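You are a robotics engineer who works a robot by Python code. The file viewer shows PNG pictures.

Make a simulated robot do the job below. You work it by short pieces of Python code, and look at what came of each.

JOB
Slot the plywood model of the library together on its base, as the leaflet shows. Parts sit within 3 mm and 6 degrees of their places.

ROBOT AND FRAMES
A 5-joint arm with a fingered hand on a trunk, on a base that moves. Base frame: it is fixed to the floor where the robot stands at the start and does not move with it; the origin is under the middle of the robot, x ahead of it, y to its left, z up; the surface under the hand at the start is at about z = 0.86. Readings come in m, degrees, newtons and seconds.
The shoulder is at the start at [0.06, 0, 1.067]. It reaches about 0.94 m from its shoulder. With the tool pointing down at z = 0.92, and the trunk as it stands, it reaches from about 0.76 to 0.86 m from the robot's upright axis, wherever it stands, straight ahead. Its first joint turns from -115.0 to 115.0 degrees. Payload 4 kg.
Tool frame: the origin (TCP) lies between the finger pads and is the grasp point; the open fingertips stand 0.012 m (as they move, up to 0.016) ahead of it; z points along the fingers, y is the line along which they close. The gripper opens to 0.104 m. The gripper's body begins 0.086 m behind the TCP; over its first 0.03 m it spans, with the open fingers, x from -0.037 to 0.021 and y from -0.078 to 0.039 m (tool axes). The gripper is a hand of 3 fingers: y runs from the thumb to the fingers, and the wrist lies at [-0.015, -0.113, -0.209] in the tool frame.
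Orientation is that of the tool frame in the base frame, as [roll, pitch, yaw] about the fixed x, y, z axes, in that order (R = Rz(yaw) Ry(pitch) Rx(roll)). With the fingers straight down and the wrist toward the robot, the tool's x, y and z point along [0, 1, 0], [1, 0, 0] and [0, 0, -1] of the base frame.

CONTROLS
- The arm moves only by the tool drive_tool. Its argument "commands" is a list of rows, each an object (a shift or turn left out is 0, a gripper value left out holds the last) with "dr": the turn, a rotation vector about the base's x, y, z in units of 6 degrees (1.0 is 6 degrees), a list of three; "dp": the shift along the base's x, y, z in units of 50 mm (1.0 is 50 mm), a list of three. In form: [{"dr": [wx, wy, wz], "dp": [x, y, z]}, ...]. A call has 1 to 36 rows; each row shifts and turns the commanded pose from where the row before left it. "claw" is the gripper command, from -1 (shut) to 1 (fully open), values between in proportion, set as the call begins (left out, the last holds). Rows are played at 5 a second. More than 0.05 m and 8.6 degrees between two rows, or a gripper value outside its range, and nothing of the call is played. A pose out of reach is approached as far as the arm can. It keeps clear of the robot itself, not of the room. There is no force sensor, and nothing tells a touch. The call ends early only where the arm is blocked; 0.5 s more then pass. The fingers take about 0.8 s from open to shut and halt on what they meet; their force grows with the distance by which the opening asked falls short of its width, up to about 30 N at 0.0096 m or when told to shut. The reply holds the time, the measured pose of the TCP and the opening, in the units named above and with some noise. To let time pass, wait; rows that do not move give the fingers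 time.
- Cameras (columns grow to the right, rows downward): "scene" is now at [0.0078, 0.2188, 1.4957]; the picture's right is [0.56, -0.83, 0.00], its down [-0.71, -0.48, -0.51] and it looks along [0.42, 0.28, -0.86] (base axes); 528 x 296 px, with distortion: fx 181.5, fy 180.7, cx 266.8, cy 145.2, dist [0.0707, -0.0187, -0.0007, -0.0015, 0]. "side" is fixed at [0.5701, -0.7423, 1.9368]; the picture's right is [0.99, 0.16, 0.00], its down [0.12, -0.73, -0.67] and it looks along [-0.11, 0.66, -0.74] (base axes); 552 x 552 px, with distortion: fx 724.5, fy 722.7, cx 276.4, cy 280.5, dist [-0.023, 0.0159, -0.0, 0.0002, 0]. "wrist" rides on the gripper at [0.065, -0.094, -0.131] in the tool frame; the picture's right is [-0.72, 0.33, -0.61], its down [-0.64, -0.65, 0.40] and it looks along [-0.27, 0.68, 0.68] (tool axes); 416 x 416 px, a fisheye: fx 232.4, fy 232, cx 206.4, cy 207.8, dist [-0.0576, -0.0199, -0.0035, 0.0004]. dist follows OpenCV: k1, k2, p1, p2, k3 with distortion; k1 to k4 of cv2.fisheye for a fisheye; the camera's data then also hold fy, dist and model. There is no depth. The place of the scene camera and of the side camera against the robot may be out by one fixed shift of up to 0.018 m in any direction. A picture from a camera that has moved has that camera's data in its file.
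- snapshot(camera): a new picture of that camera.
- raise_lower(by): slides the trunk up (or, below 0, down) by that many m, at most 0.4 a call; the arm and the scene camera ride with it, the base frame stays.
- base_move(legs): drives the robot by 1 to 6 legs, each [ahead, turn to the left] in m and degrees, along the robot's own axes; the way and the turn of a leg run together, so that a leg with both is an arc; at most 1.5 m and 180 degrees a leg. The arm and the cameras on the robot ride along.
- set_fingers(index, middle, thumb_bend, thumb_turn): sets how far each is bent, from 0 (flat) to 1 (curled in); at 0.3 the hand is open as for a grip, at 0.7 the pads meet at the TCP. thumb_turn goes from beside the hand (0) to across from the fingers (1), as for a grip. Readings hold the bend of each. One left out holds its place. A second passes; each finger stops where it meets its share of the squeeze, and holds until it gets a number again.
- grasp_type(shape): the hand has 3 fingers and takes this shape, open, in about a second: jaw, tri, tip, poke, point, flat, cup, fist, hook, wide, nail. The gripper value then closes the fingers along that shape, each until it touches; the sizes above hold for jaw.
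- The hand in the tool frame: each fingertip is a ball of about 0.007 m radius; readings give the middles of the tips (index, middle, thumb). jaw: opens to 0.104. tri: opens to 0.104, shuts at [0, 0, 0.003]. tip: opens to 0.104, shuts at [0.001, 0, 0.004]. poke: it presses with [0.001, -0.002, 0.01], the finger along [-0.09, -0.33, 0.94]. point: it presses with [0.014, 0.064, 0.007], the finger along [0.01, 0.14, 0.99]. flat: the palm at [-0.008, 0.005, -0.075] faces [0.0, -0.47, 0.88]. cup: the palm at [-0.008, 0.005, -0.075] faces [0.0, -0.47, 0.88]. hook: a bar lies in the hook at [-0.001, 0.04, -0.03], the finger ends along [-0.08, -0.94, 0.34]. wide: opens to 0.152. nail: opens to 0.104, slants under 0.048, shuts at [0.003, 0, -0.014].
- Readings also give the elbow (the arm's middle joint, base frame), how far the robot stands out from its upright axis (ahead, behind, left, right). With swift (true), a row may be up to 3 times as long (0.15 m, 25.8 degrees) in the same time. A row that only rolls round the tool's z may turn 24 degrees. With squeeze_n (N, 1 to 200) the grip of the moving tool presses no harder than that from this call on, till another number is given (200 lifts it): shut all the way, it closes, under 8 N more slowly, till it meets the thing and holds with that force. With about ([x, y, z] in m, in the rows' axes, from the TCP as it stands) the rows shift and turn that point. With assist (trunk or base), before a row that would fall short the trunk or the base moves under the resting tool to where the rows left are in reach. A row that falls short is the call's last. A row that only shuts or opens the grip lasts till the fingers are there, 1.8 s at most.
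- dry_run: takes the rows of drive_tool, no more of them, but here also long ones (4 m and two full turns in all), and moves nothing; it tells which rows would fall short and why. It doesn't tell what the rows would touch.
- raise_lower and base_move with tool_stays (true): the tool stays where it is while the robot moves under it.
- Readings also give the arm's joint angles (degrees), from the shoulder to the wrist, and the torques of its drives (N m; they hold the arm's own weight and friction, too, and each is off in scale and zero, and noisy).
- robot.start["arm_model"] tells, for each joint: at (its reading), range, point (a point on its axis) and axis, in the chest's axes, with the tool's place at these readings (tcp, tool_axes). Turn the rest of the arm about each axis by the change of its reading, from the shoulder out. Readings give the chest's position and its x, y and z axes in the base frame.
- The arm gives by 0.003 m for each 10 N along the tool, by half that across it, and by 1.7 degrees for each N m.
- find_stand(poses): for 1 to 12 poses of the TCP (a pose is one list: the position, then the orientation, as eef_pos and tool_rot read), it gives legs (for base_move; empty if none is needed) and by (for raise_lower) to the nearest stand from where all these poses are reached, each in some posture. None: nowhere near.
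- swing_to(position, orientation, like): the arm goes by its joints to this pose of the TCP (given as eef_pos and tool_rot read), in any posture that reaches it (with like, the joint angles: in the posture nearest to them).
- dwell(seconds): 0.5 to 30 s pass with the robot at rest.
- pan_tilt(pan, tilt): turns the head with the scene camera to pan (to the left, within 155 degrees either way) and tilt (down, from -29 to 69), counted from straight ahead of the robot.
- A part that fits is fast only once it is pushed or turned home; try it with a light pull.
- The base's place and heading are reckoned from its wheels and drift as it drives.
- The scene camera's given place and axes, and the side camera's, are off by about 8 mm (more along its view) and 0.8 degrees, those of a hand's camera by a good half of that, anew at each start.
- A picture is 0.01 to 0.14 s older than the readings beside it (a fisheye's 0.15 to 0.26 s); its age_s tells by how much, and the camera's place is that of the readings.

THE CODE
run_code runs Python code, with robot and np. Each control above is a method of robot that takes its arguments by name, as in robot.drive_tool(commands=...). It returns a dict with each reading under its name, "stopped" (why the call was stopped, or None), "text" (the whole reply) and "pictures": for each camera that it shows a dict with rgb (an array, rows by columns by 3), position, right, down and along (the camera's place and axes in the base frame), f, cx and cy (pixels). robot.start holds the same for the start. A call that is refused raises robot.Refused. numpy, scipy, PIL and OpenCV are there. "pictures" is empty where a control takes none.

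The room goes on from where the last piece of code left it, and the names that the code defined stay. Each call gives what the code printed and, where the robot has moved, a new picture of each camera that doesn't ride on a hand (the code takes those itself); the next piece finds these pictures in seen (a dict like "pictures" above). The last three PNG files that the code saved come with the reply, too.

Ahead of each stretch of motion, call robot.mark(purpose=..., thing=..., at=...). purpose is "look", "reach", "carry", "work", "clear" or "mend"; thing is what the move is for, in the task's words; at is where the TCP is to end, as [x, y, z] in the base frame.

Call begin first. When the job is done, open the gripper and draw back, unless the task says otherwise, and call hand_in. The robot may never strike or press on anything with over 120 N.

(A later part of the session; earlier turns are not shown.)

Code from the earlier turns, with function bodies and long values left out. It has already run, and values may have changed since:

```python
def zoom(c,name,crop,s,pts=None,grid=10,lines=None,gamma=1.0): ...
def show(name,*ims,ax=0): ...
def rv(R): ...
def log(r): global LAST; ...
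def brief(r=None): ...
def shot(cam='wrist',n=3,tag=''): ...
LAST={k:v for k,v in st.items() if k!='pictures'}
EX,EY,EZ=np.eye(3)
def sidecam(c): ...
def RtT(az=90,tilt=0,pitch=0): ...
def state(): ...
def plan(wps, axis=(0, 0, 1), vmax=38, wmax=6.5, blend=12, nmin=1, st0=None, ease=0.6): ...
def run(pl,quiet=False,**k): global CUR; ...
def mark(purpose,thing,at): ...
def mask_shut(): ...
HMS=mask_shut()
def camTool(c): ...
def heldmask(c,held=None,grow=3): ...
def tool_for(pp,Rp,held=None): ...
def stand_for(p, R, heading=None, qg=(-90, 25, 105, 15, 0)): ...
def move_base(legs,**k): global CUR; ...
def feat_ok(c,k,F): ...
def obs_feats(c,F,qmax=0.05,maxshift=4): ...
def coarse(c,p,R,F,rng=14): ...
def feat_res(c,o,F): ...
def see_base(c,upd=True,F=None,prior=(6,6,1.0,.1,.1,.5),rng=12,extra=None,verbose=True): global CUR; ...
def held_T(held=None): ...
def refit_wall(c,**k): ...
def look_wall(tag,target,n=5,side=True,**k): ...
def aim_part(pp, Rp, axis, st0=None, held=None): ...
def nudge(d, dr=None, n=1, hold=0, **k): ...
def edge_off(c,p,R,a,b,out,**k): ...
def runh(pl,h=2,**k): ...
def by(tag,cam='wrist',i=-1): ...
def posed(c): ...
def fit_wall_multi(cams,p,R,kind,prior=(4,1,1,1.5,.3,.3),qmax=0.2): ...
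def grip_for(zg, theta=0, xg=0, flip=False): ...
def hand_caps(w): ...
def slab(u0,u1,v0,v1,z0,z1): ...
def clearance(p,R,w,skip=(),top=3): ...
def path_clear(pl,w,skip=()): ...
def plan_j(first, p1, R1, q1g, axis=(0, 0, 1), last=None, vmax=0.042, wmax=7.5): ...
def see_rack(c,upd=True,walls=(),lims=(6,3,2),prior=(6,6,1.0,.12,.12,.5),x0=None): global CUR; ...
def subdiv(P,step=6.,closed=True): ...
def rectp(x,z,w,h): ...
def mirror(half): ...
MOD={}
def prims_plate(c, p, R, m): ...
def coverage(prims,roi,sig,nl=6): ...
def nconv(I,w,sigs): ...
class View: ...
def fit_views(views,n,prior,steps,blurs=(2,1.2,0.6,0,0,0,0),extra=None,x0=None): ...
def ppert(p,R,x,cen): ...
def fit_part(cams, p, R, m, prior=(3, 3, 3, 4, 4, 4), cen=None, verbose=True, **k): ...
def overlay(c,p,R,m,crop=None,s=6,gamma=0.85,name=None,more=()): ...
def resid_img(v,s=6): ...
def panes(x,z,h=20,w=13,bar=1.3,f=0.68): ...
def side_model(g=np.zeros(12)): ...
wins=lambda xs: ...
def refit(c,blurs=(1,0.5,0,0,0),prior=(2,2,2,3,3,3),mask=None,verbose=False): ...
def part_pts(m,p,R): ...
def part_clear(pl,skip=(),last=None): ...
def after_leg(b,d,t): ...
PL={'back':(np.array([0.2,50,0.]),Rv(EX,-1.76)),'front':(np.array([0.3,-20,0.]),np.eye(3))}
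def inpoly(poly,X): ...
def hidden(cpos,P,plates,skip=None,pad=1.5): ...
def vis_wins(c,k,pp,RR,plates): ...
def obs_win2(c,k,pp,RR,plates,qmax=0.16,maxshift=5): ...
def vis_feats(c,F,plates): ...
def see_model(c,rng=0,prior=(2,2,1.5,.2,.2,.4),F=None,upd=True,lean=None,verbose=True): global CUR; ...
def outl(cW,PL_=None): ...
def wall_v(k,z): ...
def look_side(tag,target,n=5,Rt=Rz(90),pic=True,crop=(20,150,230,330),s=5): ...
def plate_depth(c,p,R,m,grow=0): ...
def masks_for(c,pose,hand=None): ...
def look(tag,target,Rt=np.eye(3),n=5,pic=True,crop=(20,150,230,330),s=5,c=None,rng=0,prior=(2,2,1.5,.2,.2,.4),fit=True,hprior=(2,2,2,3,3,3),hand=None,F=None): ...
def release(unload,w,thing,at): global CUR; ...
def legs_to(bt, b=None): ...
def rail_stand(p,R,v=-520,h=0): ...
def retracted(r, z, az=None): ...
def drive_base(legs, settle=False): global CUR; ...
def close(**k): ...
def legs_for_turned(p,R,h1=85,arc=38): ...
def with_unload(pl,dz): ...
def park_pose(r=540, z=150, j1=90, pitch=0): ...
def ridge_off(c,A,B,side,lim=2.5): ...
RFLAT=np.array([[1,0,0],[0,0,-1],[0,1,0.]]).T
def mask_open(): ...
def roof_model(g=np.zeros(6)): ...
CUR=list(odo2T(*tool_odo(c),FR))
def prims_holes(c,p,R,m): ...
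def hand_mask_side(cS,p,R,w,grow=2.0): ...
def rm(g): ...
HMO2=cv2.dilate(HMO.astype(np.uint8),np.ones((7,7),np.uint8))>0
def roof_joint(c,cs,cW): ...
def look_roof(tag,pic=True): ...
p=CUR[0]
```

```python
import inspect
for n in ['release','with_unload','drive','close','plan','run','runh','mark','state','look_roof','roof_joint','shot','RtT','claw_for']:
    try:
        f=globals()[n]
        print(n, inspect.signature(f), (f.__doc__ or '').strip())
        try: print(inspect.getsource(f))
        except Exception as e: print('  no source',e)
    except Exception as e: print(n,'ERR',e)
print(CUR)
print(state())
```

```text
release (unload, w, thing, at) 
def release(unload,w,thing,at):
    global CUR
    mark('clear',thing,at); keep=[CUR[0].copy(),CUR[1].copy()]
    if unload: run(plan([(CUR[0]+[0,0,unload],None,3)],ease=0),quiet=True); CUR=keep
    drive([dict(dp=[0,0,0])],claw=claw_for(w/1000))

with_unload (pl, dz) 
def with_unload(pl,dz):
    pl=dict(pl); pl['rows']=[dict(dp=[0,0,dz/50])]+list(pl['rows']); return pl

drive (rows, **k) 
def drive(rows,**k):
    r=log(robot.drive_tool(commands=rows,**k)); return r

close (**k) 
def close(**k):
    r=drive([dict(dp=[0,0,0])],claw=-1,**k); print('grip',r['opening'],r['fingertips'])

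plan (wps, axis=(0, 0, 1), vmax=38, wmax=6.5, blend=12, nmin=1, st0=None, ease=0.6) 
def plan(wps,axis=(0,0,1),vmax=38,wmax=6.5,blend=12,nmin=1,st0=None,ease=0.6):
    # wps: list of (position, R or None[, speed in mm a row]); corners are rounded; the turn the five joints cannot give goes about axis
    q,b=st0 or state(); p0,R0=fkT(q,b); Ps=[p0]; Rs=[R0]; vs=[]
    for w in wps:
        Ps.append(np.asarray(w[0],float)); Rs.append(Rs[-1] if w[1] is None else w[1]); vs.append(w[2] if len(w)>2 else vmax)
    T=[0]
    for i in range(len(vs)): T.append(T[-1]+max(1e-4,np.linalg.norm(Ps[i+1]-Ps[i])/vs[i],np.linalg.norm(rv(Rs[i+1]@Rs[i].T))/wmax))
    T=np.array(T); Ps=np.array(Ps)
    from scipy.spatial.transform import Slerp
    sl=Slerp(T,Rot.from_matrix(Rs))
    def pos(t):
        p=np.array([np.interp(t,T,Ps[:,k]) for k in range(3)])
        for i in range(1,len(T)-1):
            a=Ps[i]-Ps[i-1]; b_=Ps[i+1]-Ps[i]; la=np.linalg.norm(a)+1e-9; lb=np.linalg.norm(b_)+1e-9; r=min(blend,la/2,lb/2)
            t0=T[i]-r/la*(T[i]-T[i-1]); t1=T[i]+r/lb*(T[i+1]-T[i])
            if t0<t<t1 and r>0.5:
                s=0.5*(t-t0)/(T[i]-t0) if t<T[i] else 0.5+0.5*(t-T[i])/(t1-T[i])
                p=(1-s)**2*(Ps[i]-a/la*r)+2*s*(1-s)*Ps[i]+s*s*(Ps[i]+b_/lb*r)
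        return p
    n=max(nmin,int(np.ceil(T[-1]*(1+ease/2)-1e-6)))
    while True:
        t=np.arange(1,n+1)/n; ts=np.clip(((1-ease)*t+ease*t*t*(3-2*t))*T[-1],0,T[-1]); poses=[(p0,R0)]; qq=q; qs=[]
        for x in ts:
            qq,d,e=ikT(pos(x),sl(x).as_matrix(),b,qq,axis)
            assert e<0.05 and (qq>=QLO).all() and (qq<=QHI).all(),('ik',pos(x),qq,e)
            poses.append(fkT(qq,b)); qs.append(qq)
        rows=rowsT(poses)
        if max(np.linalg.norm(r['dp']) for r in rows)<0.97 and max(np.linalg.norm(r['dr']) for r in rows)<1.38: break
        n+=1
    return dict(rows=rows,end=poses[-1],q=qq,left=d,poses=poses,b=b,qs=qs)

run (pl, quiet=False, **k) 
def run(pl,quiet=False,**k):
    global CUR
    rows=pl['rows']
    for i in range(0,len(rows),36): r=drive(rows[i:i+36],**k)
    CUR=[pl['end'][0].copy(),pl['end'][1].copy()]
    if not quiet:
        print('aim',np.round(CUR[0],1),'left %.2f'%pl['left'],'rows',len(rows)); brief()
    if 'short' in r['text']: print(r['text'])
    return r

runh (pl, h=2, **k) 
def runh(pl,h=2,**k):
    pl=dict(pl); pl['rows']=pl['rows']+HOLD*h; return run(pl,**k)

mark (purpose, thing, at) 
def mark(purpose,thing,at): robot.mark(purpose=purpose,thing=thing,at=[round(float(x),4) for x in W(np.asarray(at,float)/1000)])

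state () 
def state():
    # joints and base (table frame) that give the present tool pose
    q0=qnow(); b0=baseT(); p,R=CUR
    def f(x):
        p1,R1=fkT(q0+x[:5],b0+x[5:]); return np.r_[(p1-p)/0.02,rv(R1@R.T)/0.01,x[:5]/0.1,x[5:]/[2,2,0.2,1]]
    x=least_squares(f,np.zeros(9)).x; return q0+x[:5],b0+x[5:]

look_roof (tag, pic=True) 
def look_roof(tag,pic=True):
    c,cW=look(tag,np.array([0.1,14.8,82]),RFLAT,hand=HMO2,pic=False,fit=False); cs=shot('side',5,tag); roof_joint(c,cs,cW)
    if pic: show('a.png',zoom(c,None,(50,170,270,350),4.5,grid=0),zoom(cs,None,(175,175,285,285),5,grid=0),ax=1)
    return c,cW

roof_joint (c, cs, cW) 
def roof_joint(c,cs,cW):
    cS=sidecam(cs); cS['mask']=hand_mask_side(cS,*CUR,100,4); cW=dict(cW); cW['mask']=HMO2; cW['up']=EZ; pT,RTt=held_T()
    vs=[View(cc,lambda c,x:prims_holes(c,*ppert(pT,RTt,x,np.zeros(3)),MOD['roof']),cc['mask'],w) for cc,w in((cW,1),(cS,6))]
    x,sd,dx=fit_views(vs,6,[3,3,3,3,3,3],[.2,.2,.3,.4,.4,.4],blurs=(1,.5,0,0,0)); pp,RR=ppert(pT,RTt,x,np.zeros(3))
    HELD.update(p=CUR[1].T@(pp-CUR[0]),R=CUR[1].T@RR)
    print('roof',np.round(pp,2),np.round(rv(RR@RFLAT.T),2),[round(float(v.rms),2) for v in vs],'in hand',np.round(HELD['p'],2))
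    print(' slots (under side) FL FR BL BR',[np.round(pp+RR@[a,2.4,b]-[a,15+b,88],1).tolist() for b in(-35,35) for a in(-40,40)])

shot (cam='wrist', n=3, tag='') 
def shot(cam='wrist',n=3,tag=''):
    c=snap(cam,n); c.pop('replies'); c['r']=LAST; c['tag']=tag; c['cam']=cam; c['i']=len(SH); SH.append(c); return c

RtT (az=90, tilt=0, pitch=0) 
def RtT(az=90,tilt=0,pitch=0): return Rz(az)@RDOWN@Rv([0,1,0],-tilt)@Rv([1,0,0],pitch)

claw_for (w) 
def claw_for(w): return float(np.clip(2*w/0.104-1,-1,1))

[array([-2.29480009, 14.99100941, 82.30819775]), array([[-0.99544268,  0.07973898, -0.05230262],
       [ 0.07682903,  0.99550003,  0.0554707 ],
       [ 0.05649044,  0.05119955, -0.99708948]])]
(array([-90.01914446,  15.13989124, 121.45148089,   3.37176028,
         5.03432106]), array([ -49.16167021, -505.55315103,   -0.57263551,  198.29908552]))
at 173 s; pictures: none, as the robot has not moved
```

```python
import types
fs=[(n,f) for n,f in globals().items() if isinstance(f,(types.FunctionType,type)) and getattr(f,'__module__',None)==release.__module__]
print(len(fs),[n for n,_ in fs])
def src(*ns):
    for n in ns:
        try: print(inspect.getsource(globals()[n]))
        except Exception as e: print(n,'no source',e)
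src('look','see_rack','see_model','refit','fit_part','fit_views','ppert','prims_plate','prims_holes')
```

```text
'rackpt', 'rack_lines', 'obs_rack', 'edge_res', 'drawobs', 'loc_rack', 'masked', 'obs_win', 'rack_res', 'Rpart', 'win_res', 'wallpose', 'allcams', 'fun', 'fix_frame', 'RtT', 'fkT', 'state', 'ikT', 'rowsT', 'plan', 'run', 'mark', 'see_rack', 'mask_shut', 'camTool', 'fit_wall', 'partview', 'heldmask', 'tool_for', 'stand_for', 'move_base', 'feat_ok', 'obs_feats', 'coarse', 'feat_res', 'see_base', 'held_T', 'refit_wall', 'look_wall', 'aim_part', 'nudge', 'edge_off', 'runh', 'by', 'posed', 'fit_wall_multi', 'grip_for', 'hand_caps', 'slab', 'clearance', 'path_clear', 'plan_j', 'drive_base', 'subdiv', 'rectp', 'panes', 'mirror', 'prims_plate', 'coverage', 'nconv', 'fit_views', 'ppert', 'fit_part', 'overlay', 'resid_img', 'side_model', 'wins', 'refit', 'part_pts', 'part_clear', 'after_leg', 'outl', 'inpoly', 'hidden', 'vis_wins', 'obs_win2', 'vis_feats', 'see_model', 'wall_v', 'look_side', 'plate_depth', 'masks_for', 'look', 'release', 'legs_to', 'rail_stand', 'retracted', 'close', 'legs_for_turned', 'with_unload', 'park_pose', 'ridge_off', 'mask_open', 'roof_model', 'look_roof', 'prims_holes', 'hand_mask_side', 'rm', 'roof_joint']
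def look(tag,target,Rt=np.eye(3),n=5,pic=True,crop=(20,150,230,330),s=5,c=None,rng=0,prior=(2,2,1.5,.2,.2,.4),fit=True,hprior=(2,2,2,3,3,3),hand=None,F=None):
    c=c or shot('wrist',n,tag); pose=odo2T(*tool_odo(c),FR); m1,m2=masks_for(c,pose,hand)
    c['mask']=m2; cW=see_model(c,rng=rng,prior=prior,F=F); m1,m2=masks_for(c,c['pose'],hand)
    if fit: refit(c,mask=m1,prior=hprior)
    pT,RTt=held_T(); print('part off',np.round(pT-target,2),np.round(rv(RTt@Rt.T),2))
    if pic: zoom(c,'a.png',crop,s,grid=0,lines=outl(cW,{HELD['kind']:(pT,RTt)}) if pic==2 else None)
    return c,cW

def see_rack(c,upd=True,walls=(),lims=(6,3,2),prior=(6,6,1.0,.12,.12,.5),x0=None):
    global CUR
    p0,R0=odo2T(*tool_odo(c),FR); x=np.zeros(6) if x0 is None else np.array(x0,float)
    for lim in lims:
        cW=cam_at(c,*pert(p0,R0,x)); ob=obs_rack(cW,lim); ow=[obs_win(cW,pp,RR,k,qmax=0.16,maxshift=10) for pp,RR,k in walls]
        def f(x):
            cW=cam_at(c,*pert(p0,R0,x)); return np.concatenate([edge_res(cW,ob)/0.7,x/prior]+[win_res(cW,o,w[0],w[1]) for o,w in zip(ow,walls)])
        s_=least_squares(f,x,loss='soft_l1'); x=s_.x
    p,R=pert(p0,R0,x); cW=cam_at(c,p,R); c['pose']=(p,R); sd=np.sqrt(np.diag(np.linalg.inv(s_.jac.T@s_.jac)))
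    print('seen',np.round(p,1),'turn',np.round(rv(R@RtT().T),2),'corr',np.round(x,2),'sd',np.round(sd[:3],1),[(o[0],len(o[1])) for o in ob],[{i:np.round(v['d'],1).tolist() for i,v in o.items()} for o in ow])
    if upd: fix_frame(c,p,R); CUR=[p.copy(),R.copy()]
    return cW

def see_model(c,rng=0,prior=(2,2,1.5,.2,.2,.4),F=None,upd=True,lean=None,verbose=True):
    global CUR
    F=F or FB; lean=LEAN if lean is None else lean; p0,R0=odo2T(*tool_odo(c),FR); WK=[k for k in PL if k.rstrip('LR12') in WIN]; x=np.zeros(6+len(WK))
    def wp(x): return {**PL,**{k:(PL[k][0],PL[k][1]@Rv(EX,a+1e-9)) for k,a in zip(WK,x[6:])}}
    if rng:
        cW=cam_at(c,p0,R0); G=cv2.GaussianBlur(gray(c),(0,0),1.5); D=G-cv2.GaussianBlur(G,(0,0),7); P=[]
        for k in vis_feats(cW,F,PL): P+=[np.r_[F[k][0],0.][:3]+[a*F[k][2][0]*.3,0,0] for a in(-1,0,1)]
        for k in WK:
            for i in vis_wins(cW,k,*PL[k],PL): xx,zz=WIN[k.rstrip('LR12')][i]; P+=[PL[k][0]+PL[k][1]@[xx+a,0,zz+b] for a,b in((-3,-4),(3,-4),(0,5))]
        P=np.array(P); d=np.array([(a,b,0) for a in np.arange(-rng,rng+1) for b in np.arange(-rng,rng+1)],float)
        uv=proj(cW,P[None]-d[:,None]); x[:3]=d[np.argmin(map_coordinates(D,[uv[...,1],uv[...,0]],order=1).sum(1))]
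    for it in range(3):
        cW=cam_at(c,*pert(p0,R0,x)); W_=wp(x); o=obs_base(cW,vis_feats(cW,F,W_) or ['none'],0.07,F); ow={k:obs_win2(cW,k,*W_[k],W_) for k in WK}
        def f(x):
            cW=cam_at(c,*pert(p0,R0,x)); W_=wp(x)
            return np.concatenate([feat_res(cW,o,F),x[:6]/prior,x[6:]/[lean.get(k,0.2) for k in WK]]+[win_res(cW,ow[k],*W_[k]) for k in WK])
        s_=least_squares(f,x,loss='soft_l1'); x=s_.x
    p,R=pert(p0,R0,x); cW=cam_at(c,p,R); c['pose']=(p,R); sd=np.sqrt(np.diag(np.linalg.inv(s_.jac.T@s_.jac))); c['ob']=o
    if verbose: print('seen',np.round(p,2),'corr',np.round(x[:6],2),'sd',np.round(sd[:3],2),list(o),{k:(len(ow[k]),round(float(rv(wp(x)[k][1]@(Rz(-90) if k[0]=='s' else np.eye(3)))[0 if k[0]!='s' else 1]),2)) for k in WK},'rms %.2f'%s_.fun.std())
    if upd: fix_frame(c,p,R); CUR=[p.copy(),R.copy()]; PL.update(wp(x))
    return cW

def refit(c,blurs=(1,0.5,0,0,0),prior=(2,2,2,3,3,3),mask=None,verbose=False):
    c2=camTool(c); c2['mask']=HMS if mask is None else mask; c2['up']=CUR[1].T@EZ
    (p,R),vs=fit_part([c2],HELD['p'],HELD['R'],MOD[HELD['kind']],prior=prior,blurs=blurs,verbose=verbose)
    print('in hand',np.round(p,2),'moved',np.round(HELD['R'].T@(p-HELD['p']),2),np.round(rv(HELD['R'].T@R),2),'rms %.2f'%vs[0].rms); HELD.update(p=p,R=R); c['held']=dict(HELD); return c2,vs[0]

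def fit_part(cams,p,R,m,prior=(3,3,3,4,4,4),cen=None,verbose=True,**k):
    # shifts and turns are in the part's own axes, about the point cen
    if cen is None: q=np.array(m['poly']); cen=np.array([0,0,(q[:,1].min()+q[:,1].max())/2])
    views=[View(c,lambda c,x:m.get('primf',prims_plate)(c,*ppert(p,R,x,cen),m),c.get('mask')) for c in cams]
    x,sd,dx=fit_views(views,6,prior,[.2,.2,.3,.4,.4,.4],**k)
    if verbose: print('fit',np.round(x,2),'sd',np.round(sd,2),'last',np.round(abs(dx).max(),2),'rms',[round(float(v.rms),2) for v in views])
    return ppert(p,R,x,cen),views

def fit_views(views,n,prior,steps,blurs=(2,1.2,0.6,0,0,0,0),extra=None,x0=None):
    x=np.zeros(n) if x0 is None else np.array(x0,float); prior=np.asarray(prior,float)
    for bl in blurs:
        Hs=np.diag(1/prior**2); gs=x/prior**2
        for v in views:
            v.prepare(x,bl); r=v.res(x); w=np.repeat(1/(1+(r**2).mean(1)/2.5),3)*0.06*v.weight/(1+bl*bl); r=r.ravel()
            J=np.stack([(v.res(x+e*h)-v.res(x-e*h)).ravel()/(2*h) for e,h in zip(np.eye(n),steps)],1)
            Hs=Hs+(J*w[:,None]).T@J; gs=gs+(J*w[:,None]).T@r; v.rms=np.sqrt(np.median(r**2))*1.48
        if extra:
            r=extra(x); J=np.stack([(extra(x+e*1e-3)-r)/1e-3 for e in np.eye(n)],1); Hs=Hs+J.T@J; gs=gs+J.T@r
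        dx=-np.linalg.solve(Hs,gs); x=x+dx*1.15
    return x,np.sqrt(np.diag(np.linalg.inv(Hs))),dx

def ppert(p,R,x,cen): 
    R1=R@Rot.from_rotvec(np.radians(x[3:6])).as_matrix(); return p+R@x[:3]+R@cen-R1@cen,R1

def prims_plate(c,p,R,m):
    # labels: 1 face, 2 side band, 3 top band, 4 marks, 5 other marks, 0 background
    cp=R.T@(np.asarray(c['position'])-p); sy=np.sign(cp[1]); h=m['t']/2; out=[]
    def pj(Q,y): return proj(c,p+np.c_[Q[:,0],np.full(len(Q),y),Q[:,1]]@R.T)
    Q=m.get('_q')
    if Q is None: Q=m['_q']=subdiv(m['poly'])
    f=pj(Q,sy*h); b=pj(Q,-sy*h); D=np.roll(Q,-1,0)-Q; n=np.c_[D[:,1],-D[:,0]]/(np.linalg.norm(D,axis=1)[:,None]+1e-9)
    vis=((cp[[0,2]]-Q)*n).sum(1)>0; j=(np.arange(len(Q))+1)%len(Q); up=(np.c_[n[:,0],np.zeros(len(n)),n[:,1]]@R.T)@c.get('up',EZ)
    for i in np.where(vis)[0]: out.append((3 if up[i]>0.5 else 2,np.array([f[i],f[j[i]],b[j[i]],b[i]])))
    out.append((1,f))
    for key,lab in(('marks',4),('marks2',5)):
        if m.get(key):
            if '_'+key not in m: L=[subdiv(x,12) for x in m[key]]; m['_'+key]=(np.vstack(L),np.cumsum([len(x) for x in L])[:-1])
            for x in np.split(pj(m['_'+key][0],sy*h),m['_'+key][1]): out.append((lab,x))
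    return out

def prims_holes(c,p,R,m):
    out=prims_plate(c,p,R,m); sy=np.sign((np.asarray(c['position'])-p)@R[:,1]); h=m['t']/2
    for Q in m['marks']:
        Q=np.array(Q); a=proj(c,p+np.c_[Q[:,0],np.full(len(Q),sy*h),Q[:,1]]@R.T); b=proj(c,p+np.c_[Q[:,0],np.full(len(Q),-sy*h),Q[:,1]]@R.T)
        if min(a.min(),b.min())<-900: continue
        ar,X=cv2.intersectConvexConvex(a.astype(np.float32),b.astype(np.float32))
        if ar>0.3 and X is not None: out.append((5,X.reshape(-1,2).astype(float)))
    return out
at 173 s; pictures: none, as the robot has not moved
```

```python
mark('clear','roof',CUR[0])
keep=[CUR[0].copy(),CUR[1].copy()]
run(plan([(CUR[0]+[0,0,4.5],None,5)],ease=0),quiet=True); CUR=keep; brief()
r=log(robot.set_fingers(index=0.27,middle=0.27,thumb_bend=0.27)); brief(); print(r['fingertips'])
ROOFP=held_T()
c=shot('wrist',5,'relroof'); cs=shot('side',8,'relroof')
cp=by('inroof4','side')
show('a.png',zoom(cp,None,(165,170,295,290),5,grid=0),zoom(cs,None,(165,170,295,290),5,grid=0),ax=1)
show('b.png',zoom(by('inroof4'),None,(0,100,330,416),2.2,grid=0),zoom(c,None,(0,100,330,416),2.2,grid=0),ax=1)
```

```text
t 173.3 eef [-3.1 15.4 82.4] [177.3, -3.1, 130.0] open 0.0927 q [-90.0, 14.9, 121.5, 3.7, 4.9] tq [-0.82, -13.78, -5.02, -0.23, 0.11] base [-0.0847, -0.04, -46.5] chestz 1.0665
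t 174.5 eef [-2.3 14.6 81. ] [177.4, -3.1, 130.0] open 0.1087 q [-90.0, 15.1, 121.7, 3.3, 4.8] tq [-0.12, -16.04, -7.38, -0.62, 0.06] base [-0.0847, -0.04, -46.5] chestz 1.0667
[[0.0061, 0.0621, 0.0014], [-0.0108, 0.0659, 0.0026], [-0.0015, -0.0611, 0.0015]]
at 174 s; pictures: scene, side, a.png, b.png
```

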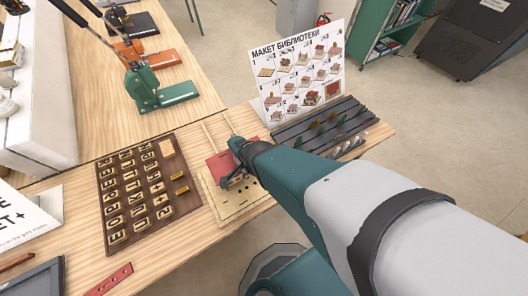

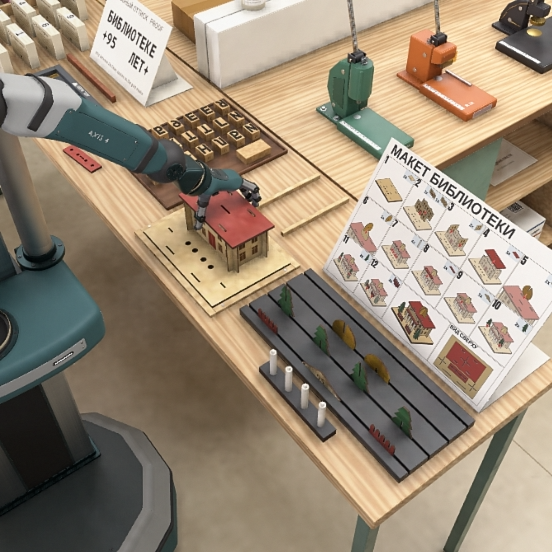

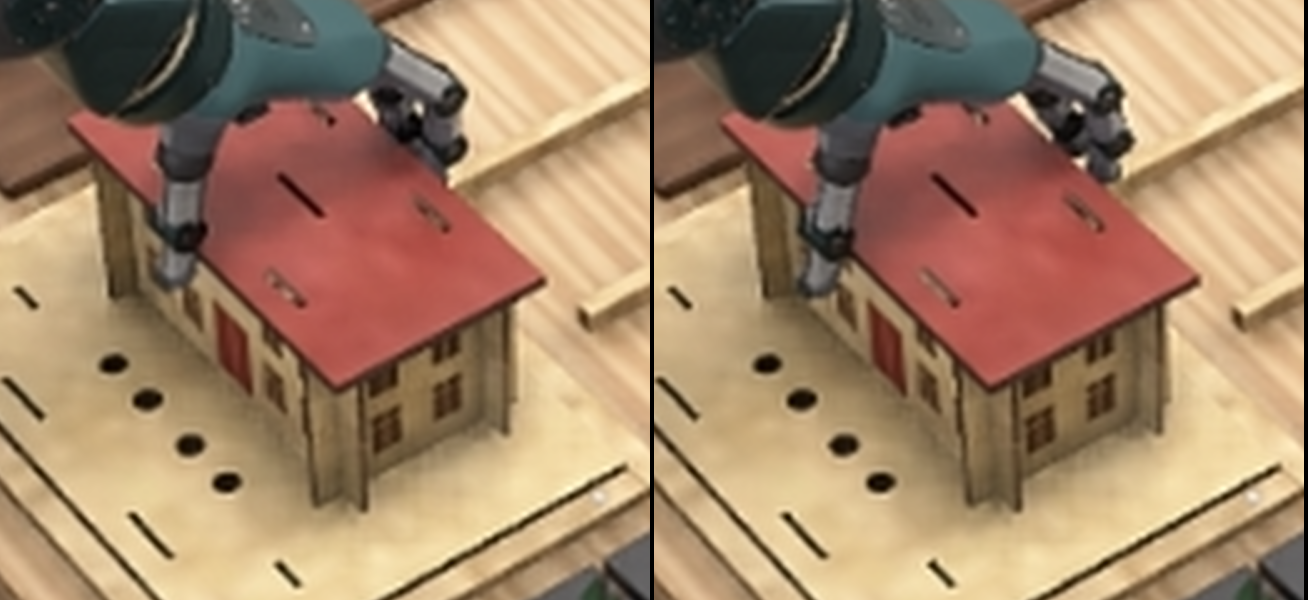

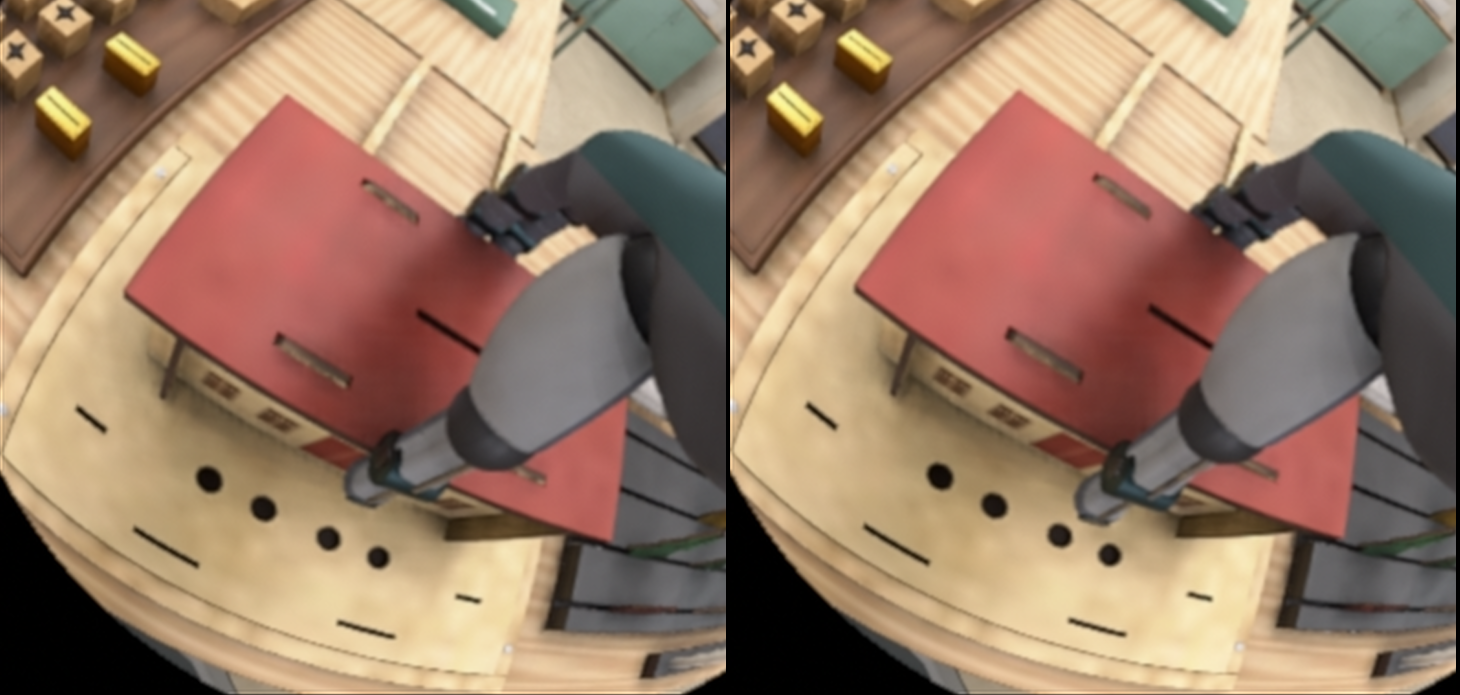

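```python
def roof_fit(c,cs,p0,R0,hand=HMO2,w=108,prior=(2,2,1.5,.2,.2,.4),mod='roof'):
    c['mask']=hand; PL0=dict(PL)
    cW=see_model(c,prior=prior)
    cS=sidecam(cs); cS['mask']=hand_mask_side(cS,*CUR,w,4); cW=dict(cW); cW['mask']=hand; cW['up']=EZ
    vs=[View(cc,lambda c,x:prims_holes(c,*ppert(p0,R0,x,np.zeros(3)),MOD[mod]),cc['mask'],ww) for cc,ww in((cW,1),(cS,6))]
    x,sd,dx=fit_views(vs,6,[3,3,3,3,3,3],[.2,.2,.3,.4,.4,.4],blurs=(1,.5,0,0,0,0)); pp,RR=ppert(p0,R0,x,np.zeros(3))
    print('roof',np.round(pp,2),np.round(rv(RR@RFLAT.T),2),[round(float(v.rms),2) for v in vs])
    print(' slots (under side) FL FR BL BR',[np.round(pp+RR@[a,2.4,b]-[a,15+b,88],1).tolist() for b in(-35,35) for a in(-40,40)])
    return pp,RR,cW,cS
pp,RR,cW,cS=roof_fit(c,cs,*ROOFP)
show('a.png',overlay(cW,pp,RR,MOD['roof'],s=3.5),overlay(cS,pp,RR,MOD['roof'],s=7),ax=1)
show('b.png',zoom(c,None,(110,160,175,225),10,grid=0),zoom(c,None,(150,215,280,330),6,grid=0),ax=1)
```

```text
seen [-1.97 14.   80.76] corr [-0.28  0.42 -0.51 -0.01  0.09 -0.  ] sd [0.22 0.28 0.35] ['hiL', 'hoL', 'treeL', 'fenceL', 'hoR', 'treeR', 'fenceR'] {'back': (0, 0.32), 'front': (1, 0.08), 'sideL': (0, 0.11), 'sideR': (0, -0.56)} rms 0.73
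roof [-0.63 15.15 84.2 ] [-0.49  1.2   0.64] [0.89, 1.12]
 slots (under side) FL FR BL BR [[-0.3, -0.3, -5.1], [-0.3, 0.6, -6.7], [-1.1, -0.3, -5.6], [-1.1, 0.6, -7.3]]
at 174 s; pictures: a.png, b.png
```

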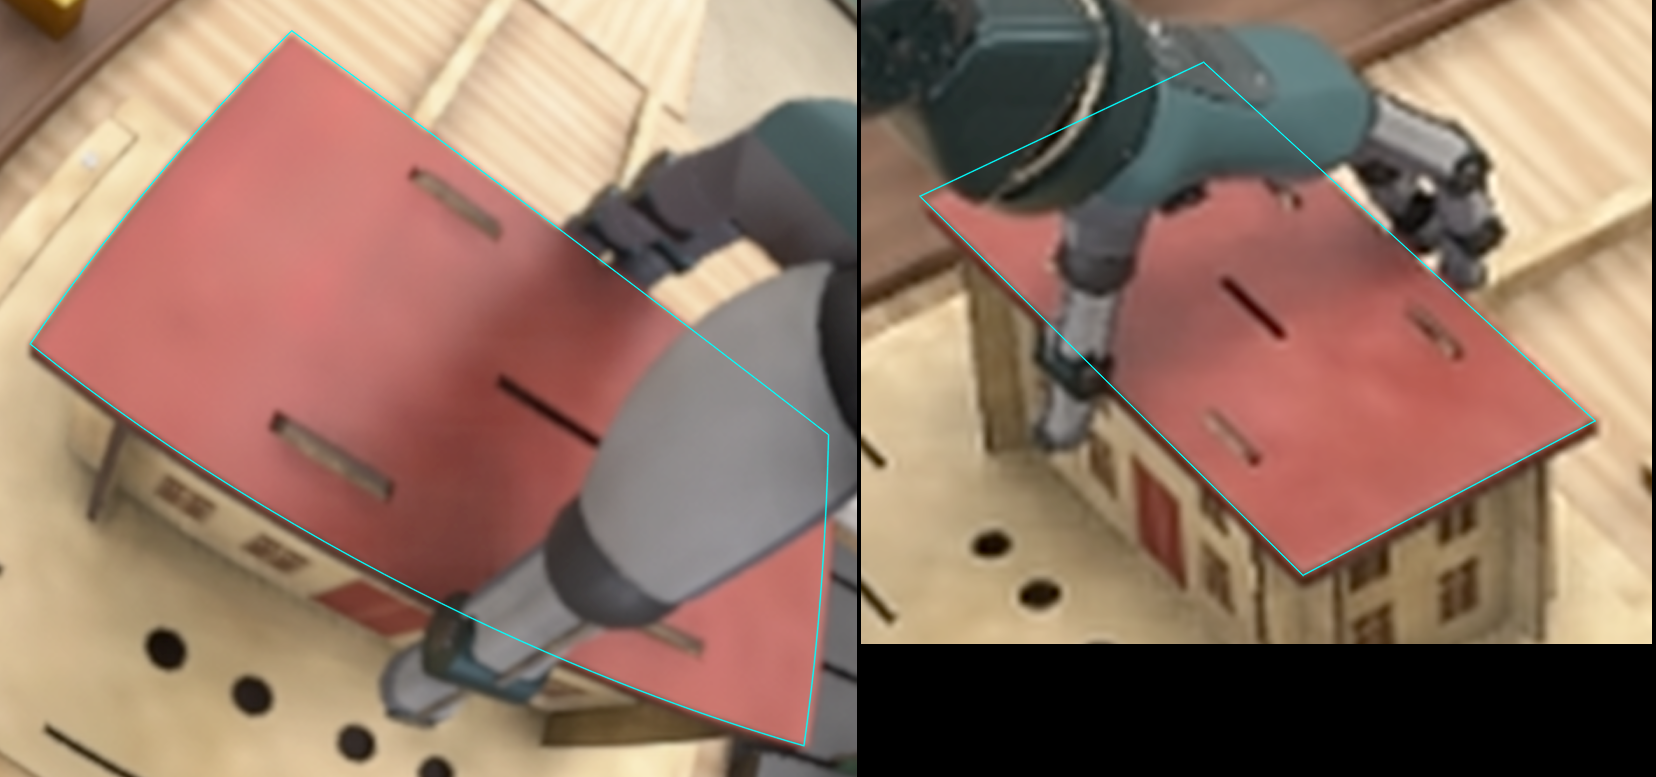

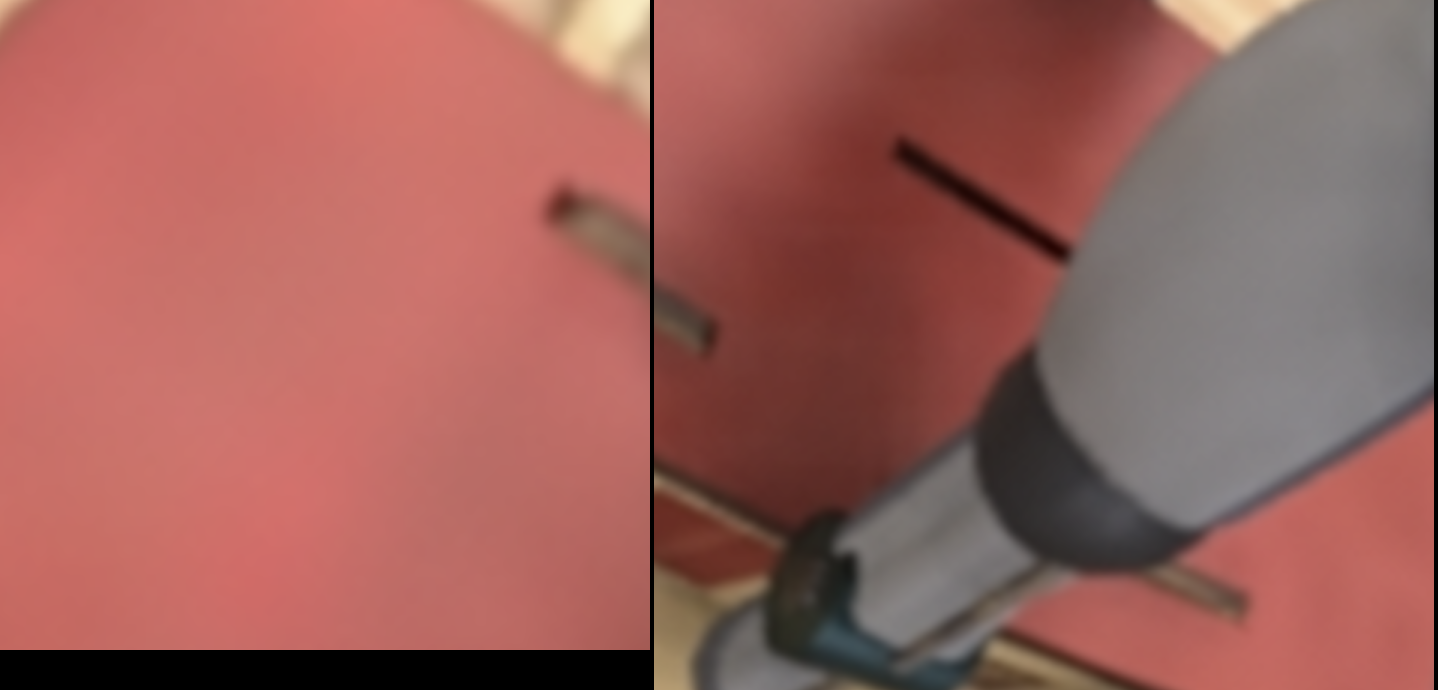

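```python
c0=by('overwalls'); cW0=posed(c0); cS0=sidecam(by('afterR','side'))
print(np.round(c0['pose'][0],1))
show('a.png',zoom(cW0,None,(40,60,330,300),3,grid=0),zoom(cW0,None,(40,60,330,300),3,grid=0,lines=outl(cW0,{k:PL[k] for k in('sideL','sideR','front','back')})),ax=1)
show('b.png',zoom(cS0,None,(165,175,290,285),7,grid=0),zoom(cS0,None,(165,175,290,285),7,grid=0,lines=outl(cS0,{k:PL[k] for k in('sideL','sideR','front','back')})),ax=1)
for k,m in MOD.items(): print(k,np.round(m['poly'],1).tolist(),m['t'])
```

```text
[  0.   35.3 149.2]
side [[31.4, 0.0], [33.4, 4.0], [33.4, 40.4], [36.6, 40.4], [36.6, 4.0], [38.6, 0.0], [50.2, 0.0], [50.2, 80.3], [-50.2, 80.3], [-50.2, 0.0], [-38.6, 0.0], [-36.6, 4.0], [-36.6, 40.4], [-33.4, 40.4], [-33.4, 4.0], [-31.4, 0.0]] 2.7
back [[28.0, 0.0], [28.0, -7.0], [29.0, -8.0], [51.0, -8.0], [52.0, -7.0], [52.0, 0.0], [90.0, 0.0], [90.0, 80.0], [78.6, 80.0], [76.6, 76.0], [76.6, 40.0], [73.4, 40.0], [73.4, 76.0], [71.4, 80.0], [52.0, 80.0], [52.0, 87.0], [51.0, 88.0], [29.0, 88.0], [28.0, 87.0], [28.0, 80.0], [-28.0, 80.0], [-28.0, 87.0], [-29.0, 88.0], [-51.0, 88.0], [-52.0, 87.0], [-52.0, 80.0], [-71.4, 80.0], [-73.4, 76.0], [-73.4, 40.0], [-76.6, 40.0], [-76.6, 76.0], [-78.6, 80.0], [-90.0, 80.0], [-90.0, 0.0], [-52.0, 0.0], [-52.0, -7.0], [-51.0, -8.0], [-29.0, -8.0], [-28.0, -7.0], [-28.0, 0.0]] 2.8
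front [[28.0, 0.0], [28.0, -7.0], [29.0, -8.0], [51.0, -8.0], [52.0, -7.0], [52.0, 0.0], [90.0, 0.0], [90.0, 80.0], [78.6, 80.0], [76.6, 76.0], [76.6, 40.0], [73.4, 40.0], [73.4, 76.0], [71.4, 80.0], [52.0, 80.0], [52.0, 87.0], [51.0, 88.0], [29.0, 88.0], [28.0, 87.0], [28.0, 80.0], [-28.0, 80.0], [-28.0, 87.0], [-29.0, 88.0], [-51.0, 88.0], [-52.0, 87.0], [-52.0, 80.0], [-71.4, 80.0], [-73.4, 76.0], [-73.4, 40.0], [-76.6, 40.0], [-76.6, 76.0], [-78.6, 80.0], [-90.0, 80.0], [-90.0, 0.0], [-52.0, 0.0], [-52.0, -7.0], [-51.0, -8.0], [-29.0, -8.0], [-28.0, -7.0], [-28.0, 0.0]] 2.8
roof [[-95.3, -50.0], [95.3, -50.0], [95.3, 50.0], [-95.3, 50.0]] 4.8
roofon [[-95.3, -50.0], [95.3, -50.0], [95.3, 50.0], [-95.3, 50.0]] 4.8
roof0 [[-95.3, -50.0], [95.3, -50.0], [95.3, 50.0], [-95.3, 50.0]] 4.8
at 174 s; pictures: a.png, b.png
```

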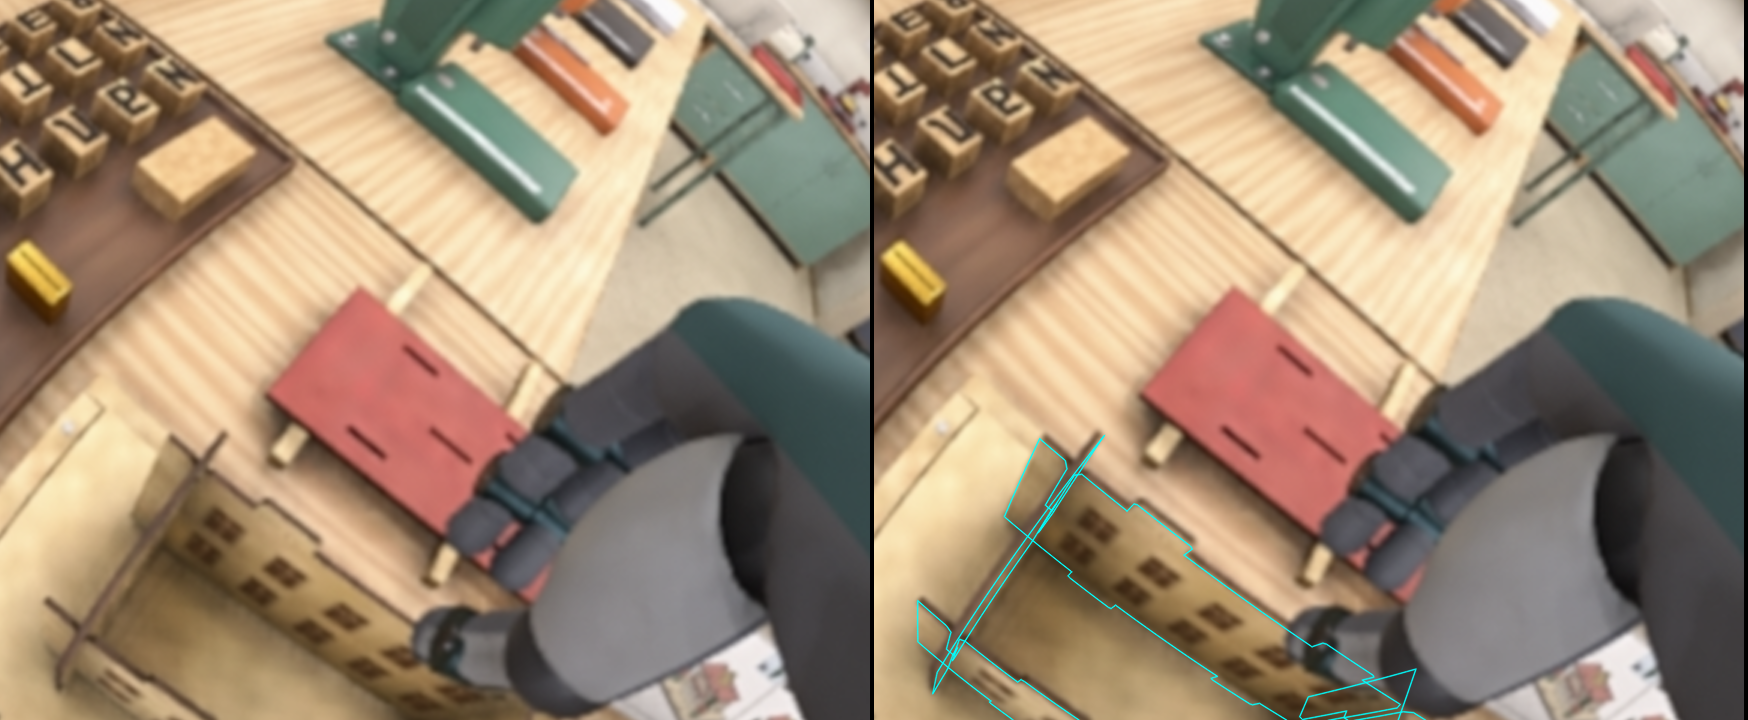

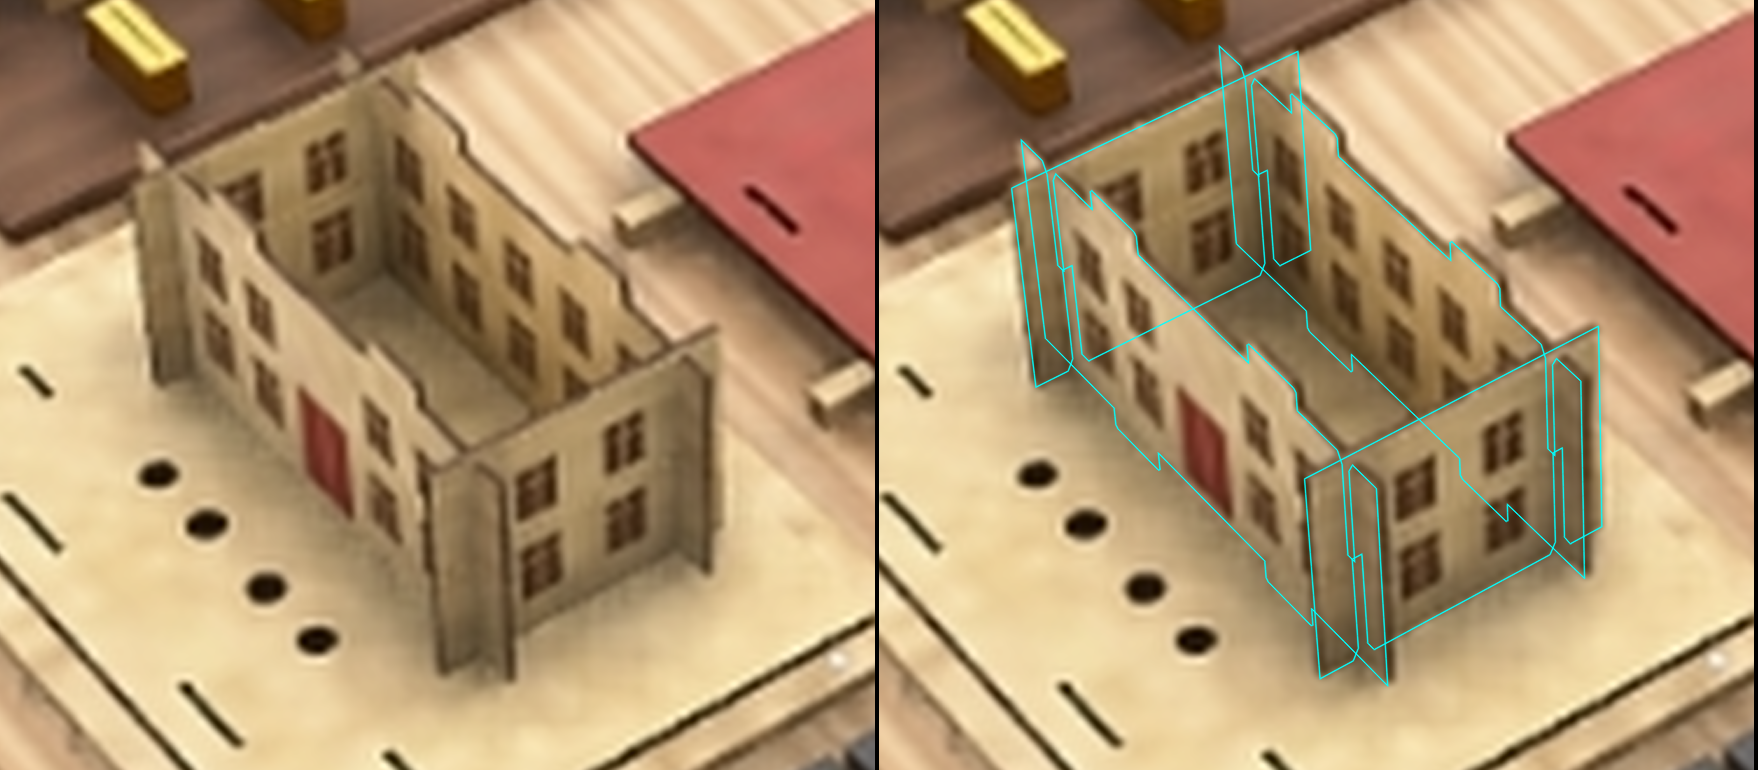

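```python
ROOFP=(pp,RR)
at=np.array([-52,15,92.])
mark('work','roof',at)
run(plan([(CUR[0]+[0,0,27],None,15)],ease=0.3),quiet=True)
R1=RtT(95.5)
pl=plan([(np.array([-52,15,109.]),R1,14),(np.array([-52,15,101.]),None,6)],ease=0.3); print(len(pl['rows']),pl['left'],pl['q'])
run(pl,claw=-1); print(LAST['fingertips'])
R1=CUR[1]
run(plan([(np.array([-52,15,92.]),None,3)],ease=0))
c=shot('wrist',5,'pressroof'); cs=shot('side',8,'pressroof')
print(LAST['fingertips'])
pp,RR,cW,cS=roof_fit(c,cs,*ROOFP,hand=HMS,w=2,prior=(2,2,4,.3,.3,.4))
show('a.png',overlay(cW,pp,RR,MOD['roof'],s=3),overlay(cS,pp,RR,MOD['roof'],s=7),ax=1)
```

```text
6 -0.33547769357648605 [-9.57326621e+01  1.45733687e+01  1.17020762e+02  1.14173359e+01
  5.32369300e-03]
aim [-52.  15. 101.] left -0.34 rows 6
t 177.2 eef [-51.4  16.4 101.6] [179.8, -0.1, 139.2] open 0.0675 q [-95.7, 14.2, 117.3, 11.3, 0.3] tq [-0.6, -14.35, -6.63, -0.19, 0.06] base [-0.0847, -0.04, -46.5] chestz 1.0667
[[0.0057, 0.0561, 0.0041], [-0.0112, 0.0357, 0.004], [0.0008, -0.0342, 0.0042]]
aim [-52.  15.  92.] left -0.00 rows 4
t 178.5 eef [-51.4  16.5 100.8] [179.6, -0.1, 139.2] open 0.0668 q [-95.6, 14.6, 117.1, 11.0, 0.3] tq [-0.26, -2.42, 2.07, 1.07, -0.15] base [-0.0847, -0.04, -46.5] chestz 1.0673
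[[0.0058, 0.0486, 0.0065], [-0.011, 0.0349, 0.004], [-0.0002, -0.0345, 0.0034]]
seen [-51.37  16.27 101.31] corr [-0.43 -0.28  0.25 -0.3  -0.04  0.05] sd [0.24 0.6  0.67] ['hiL', 'hoL', 'treeL', 'fenceL', 'hiR', 'hoR', 'treeR', 'fenceR'] {'back': (1, 1.0), 'front': (0, 0.08), 'sideL': (0, 0.11), 'sideR': (0, -0.56)} rms 2.61
roof [-0.85 16.22 82.65] [-0.25  0.47  0.36] [1.06, 1.01]
 slots (under side) FL FR BL BR [[-0.6, 1.0, -7.3], [-0.6, 1.5, -7.9], [-1.1, 1.0, -7.6], [-1.1, 1.5, -8.2]]
at 179 s; pictures: scene, side, a.png
```

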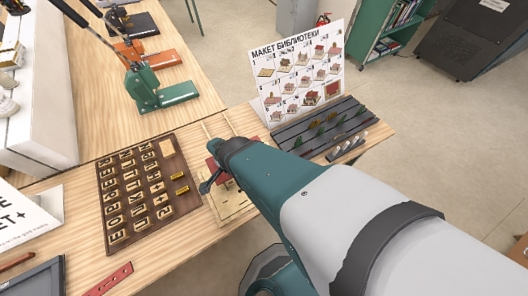

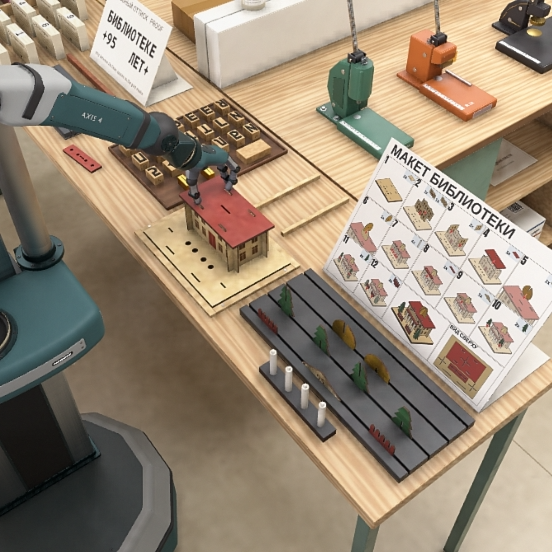

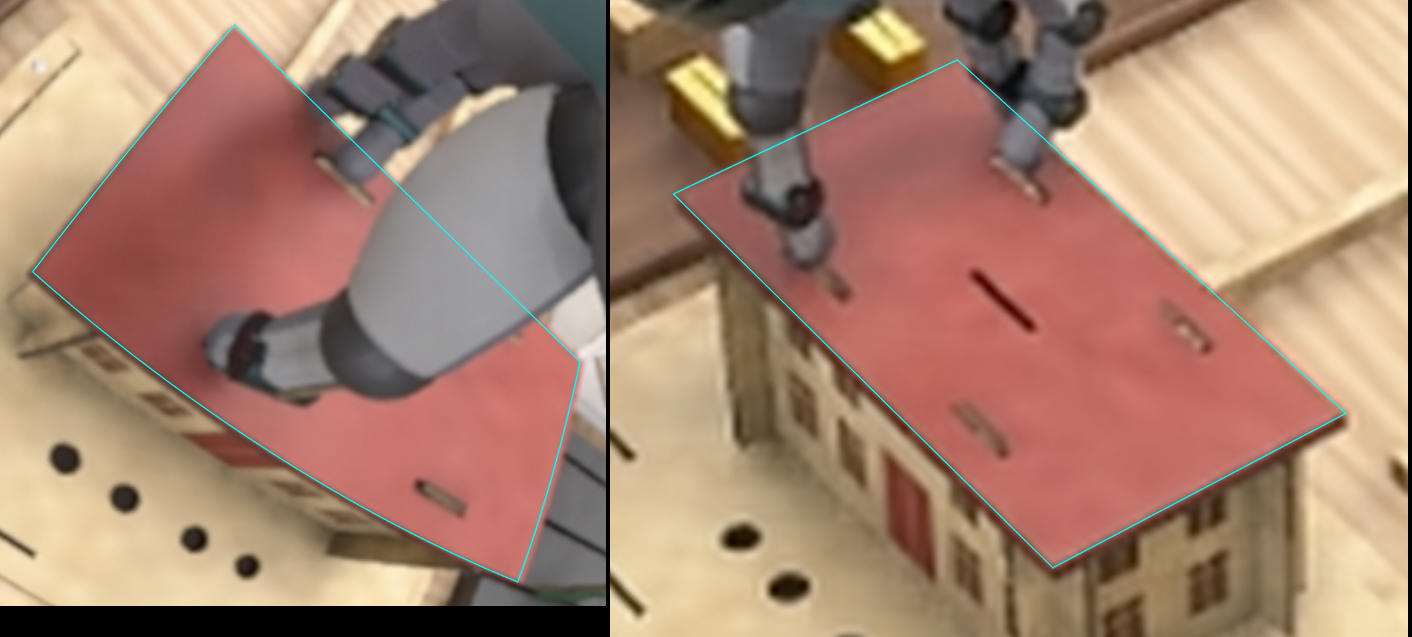

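```python
def side_only(cs,p0,R0,m,pose=None,w=60,prior=(1,3,1,1,1,3),prim=prims_holes):
    cS=sidecam(cs); 
    cS['mask']=hand_mask_side(cS,*pose,w,5) if pose is not None else None
    vs=[View(cS,lambda c,x:prim(c,*ppert(p0,R0,x,np.zeros(3)),m),cS['mask'],6)]
    x,sd,dx=fit_views(vs,6,prior,[.2,.2,.3,.4,.4,.4],blurs=(1,.5,0,0,0,0)); pp,RR=ppert(p0,R0,x,np.zeros(3))
    print(np.round(pp,2),np.round(rv(RR@R0.T),2),'sd',np.round(sd,2),round(float(vs[0].rms),2)); return pp,RR
p0=np.array([0.1,15,82.4])
c1=by('relroof'); 
side_only(by('relroof','side'),p0,RFLAT,MOD['roof'],c1['pose'],108,prior=(.3,3,.3,3,.5,3))
side_only(cs,p0,RFLAT,MOD['roof'],CUR,75,prior=(.3,3,.3,3,.5,3))
cr=(175,180,285,270)
L=lambda cS:[(np.vstack([u,u[:1]]),(0,255,255)) for l,u in prims_plate(cS,p0,RFLAT,MOD['roof']) if l==1]
show('a.png',zoom(by('relroof','side'),None,cr,8,grid=0,lines=L(cS)),zoom(cs,None,cr,8,grid=0,lines=L(cS)),ax=1)
show('b.png',zoom(by('relroof','side'),None,cr,8,grid=0),zoom(cs,None,cr,8,grid=0),ax=1)
```

```text
[-0.26 15.6  83.17] [-0.29  0.38  0.47] sd [0.06 0.06 0.05 0.05 0.05 0.06] 0.99
[-0.25 15.95 83.13] [-0.3   0.39  0.33] sd [0.05 0.05 0.04 0.04 0.03 0.04] 0.99
at 179 s; pictures: a.png, b.png
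```

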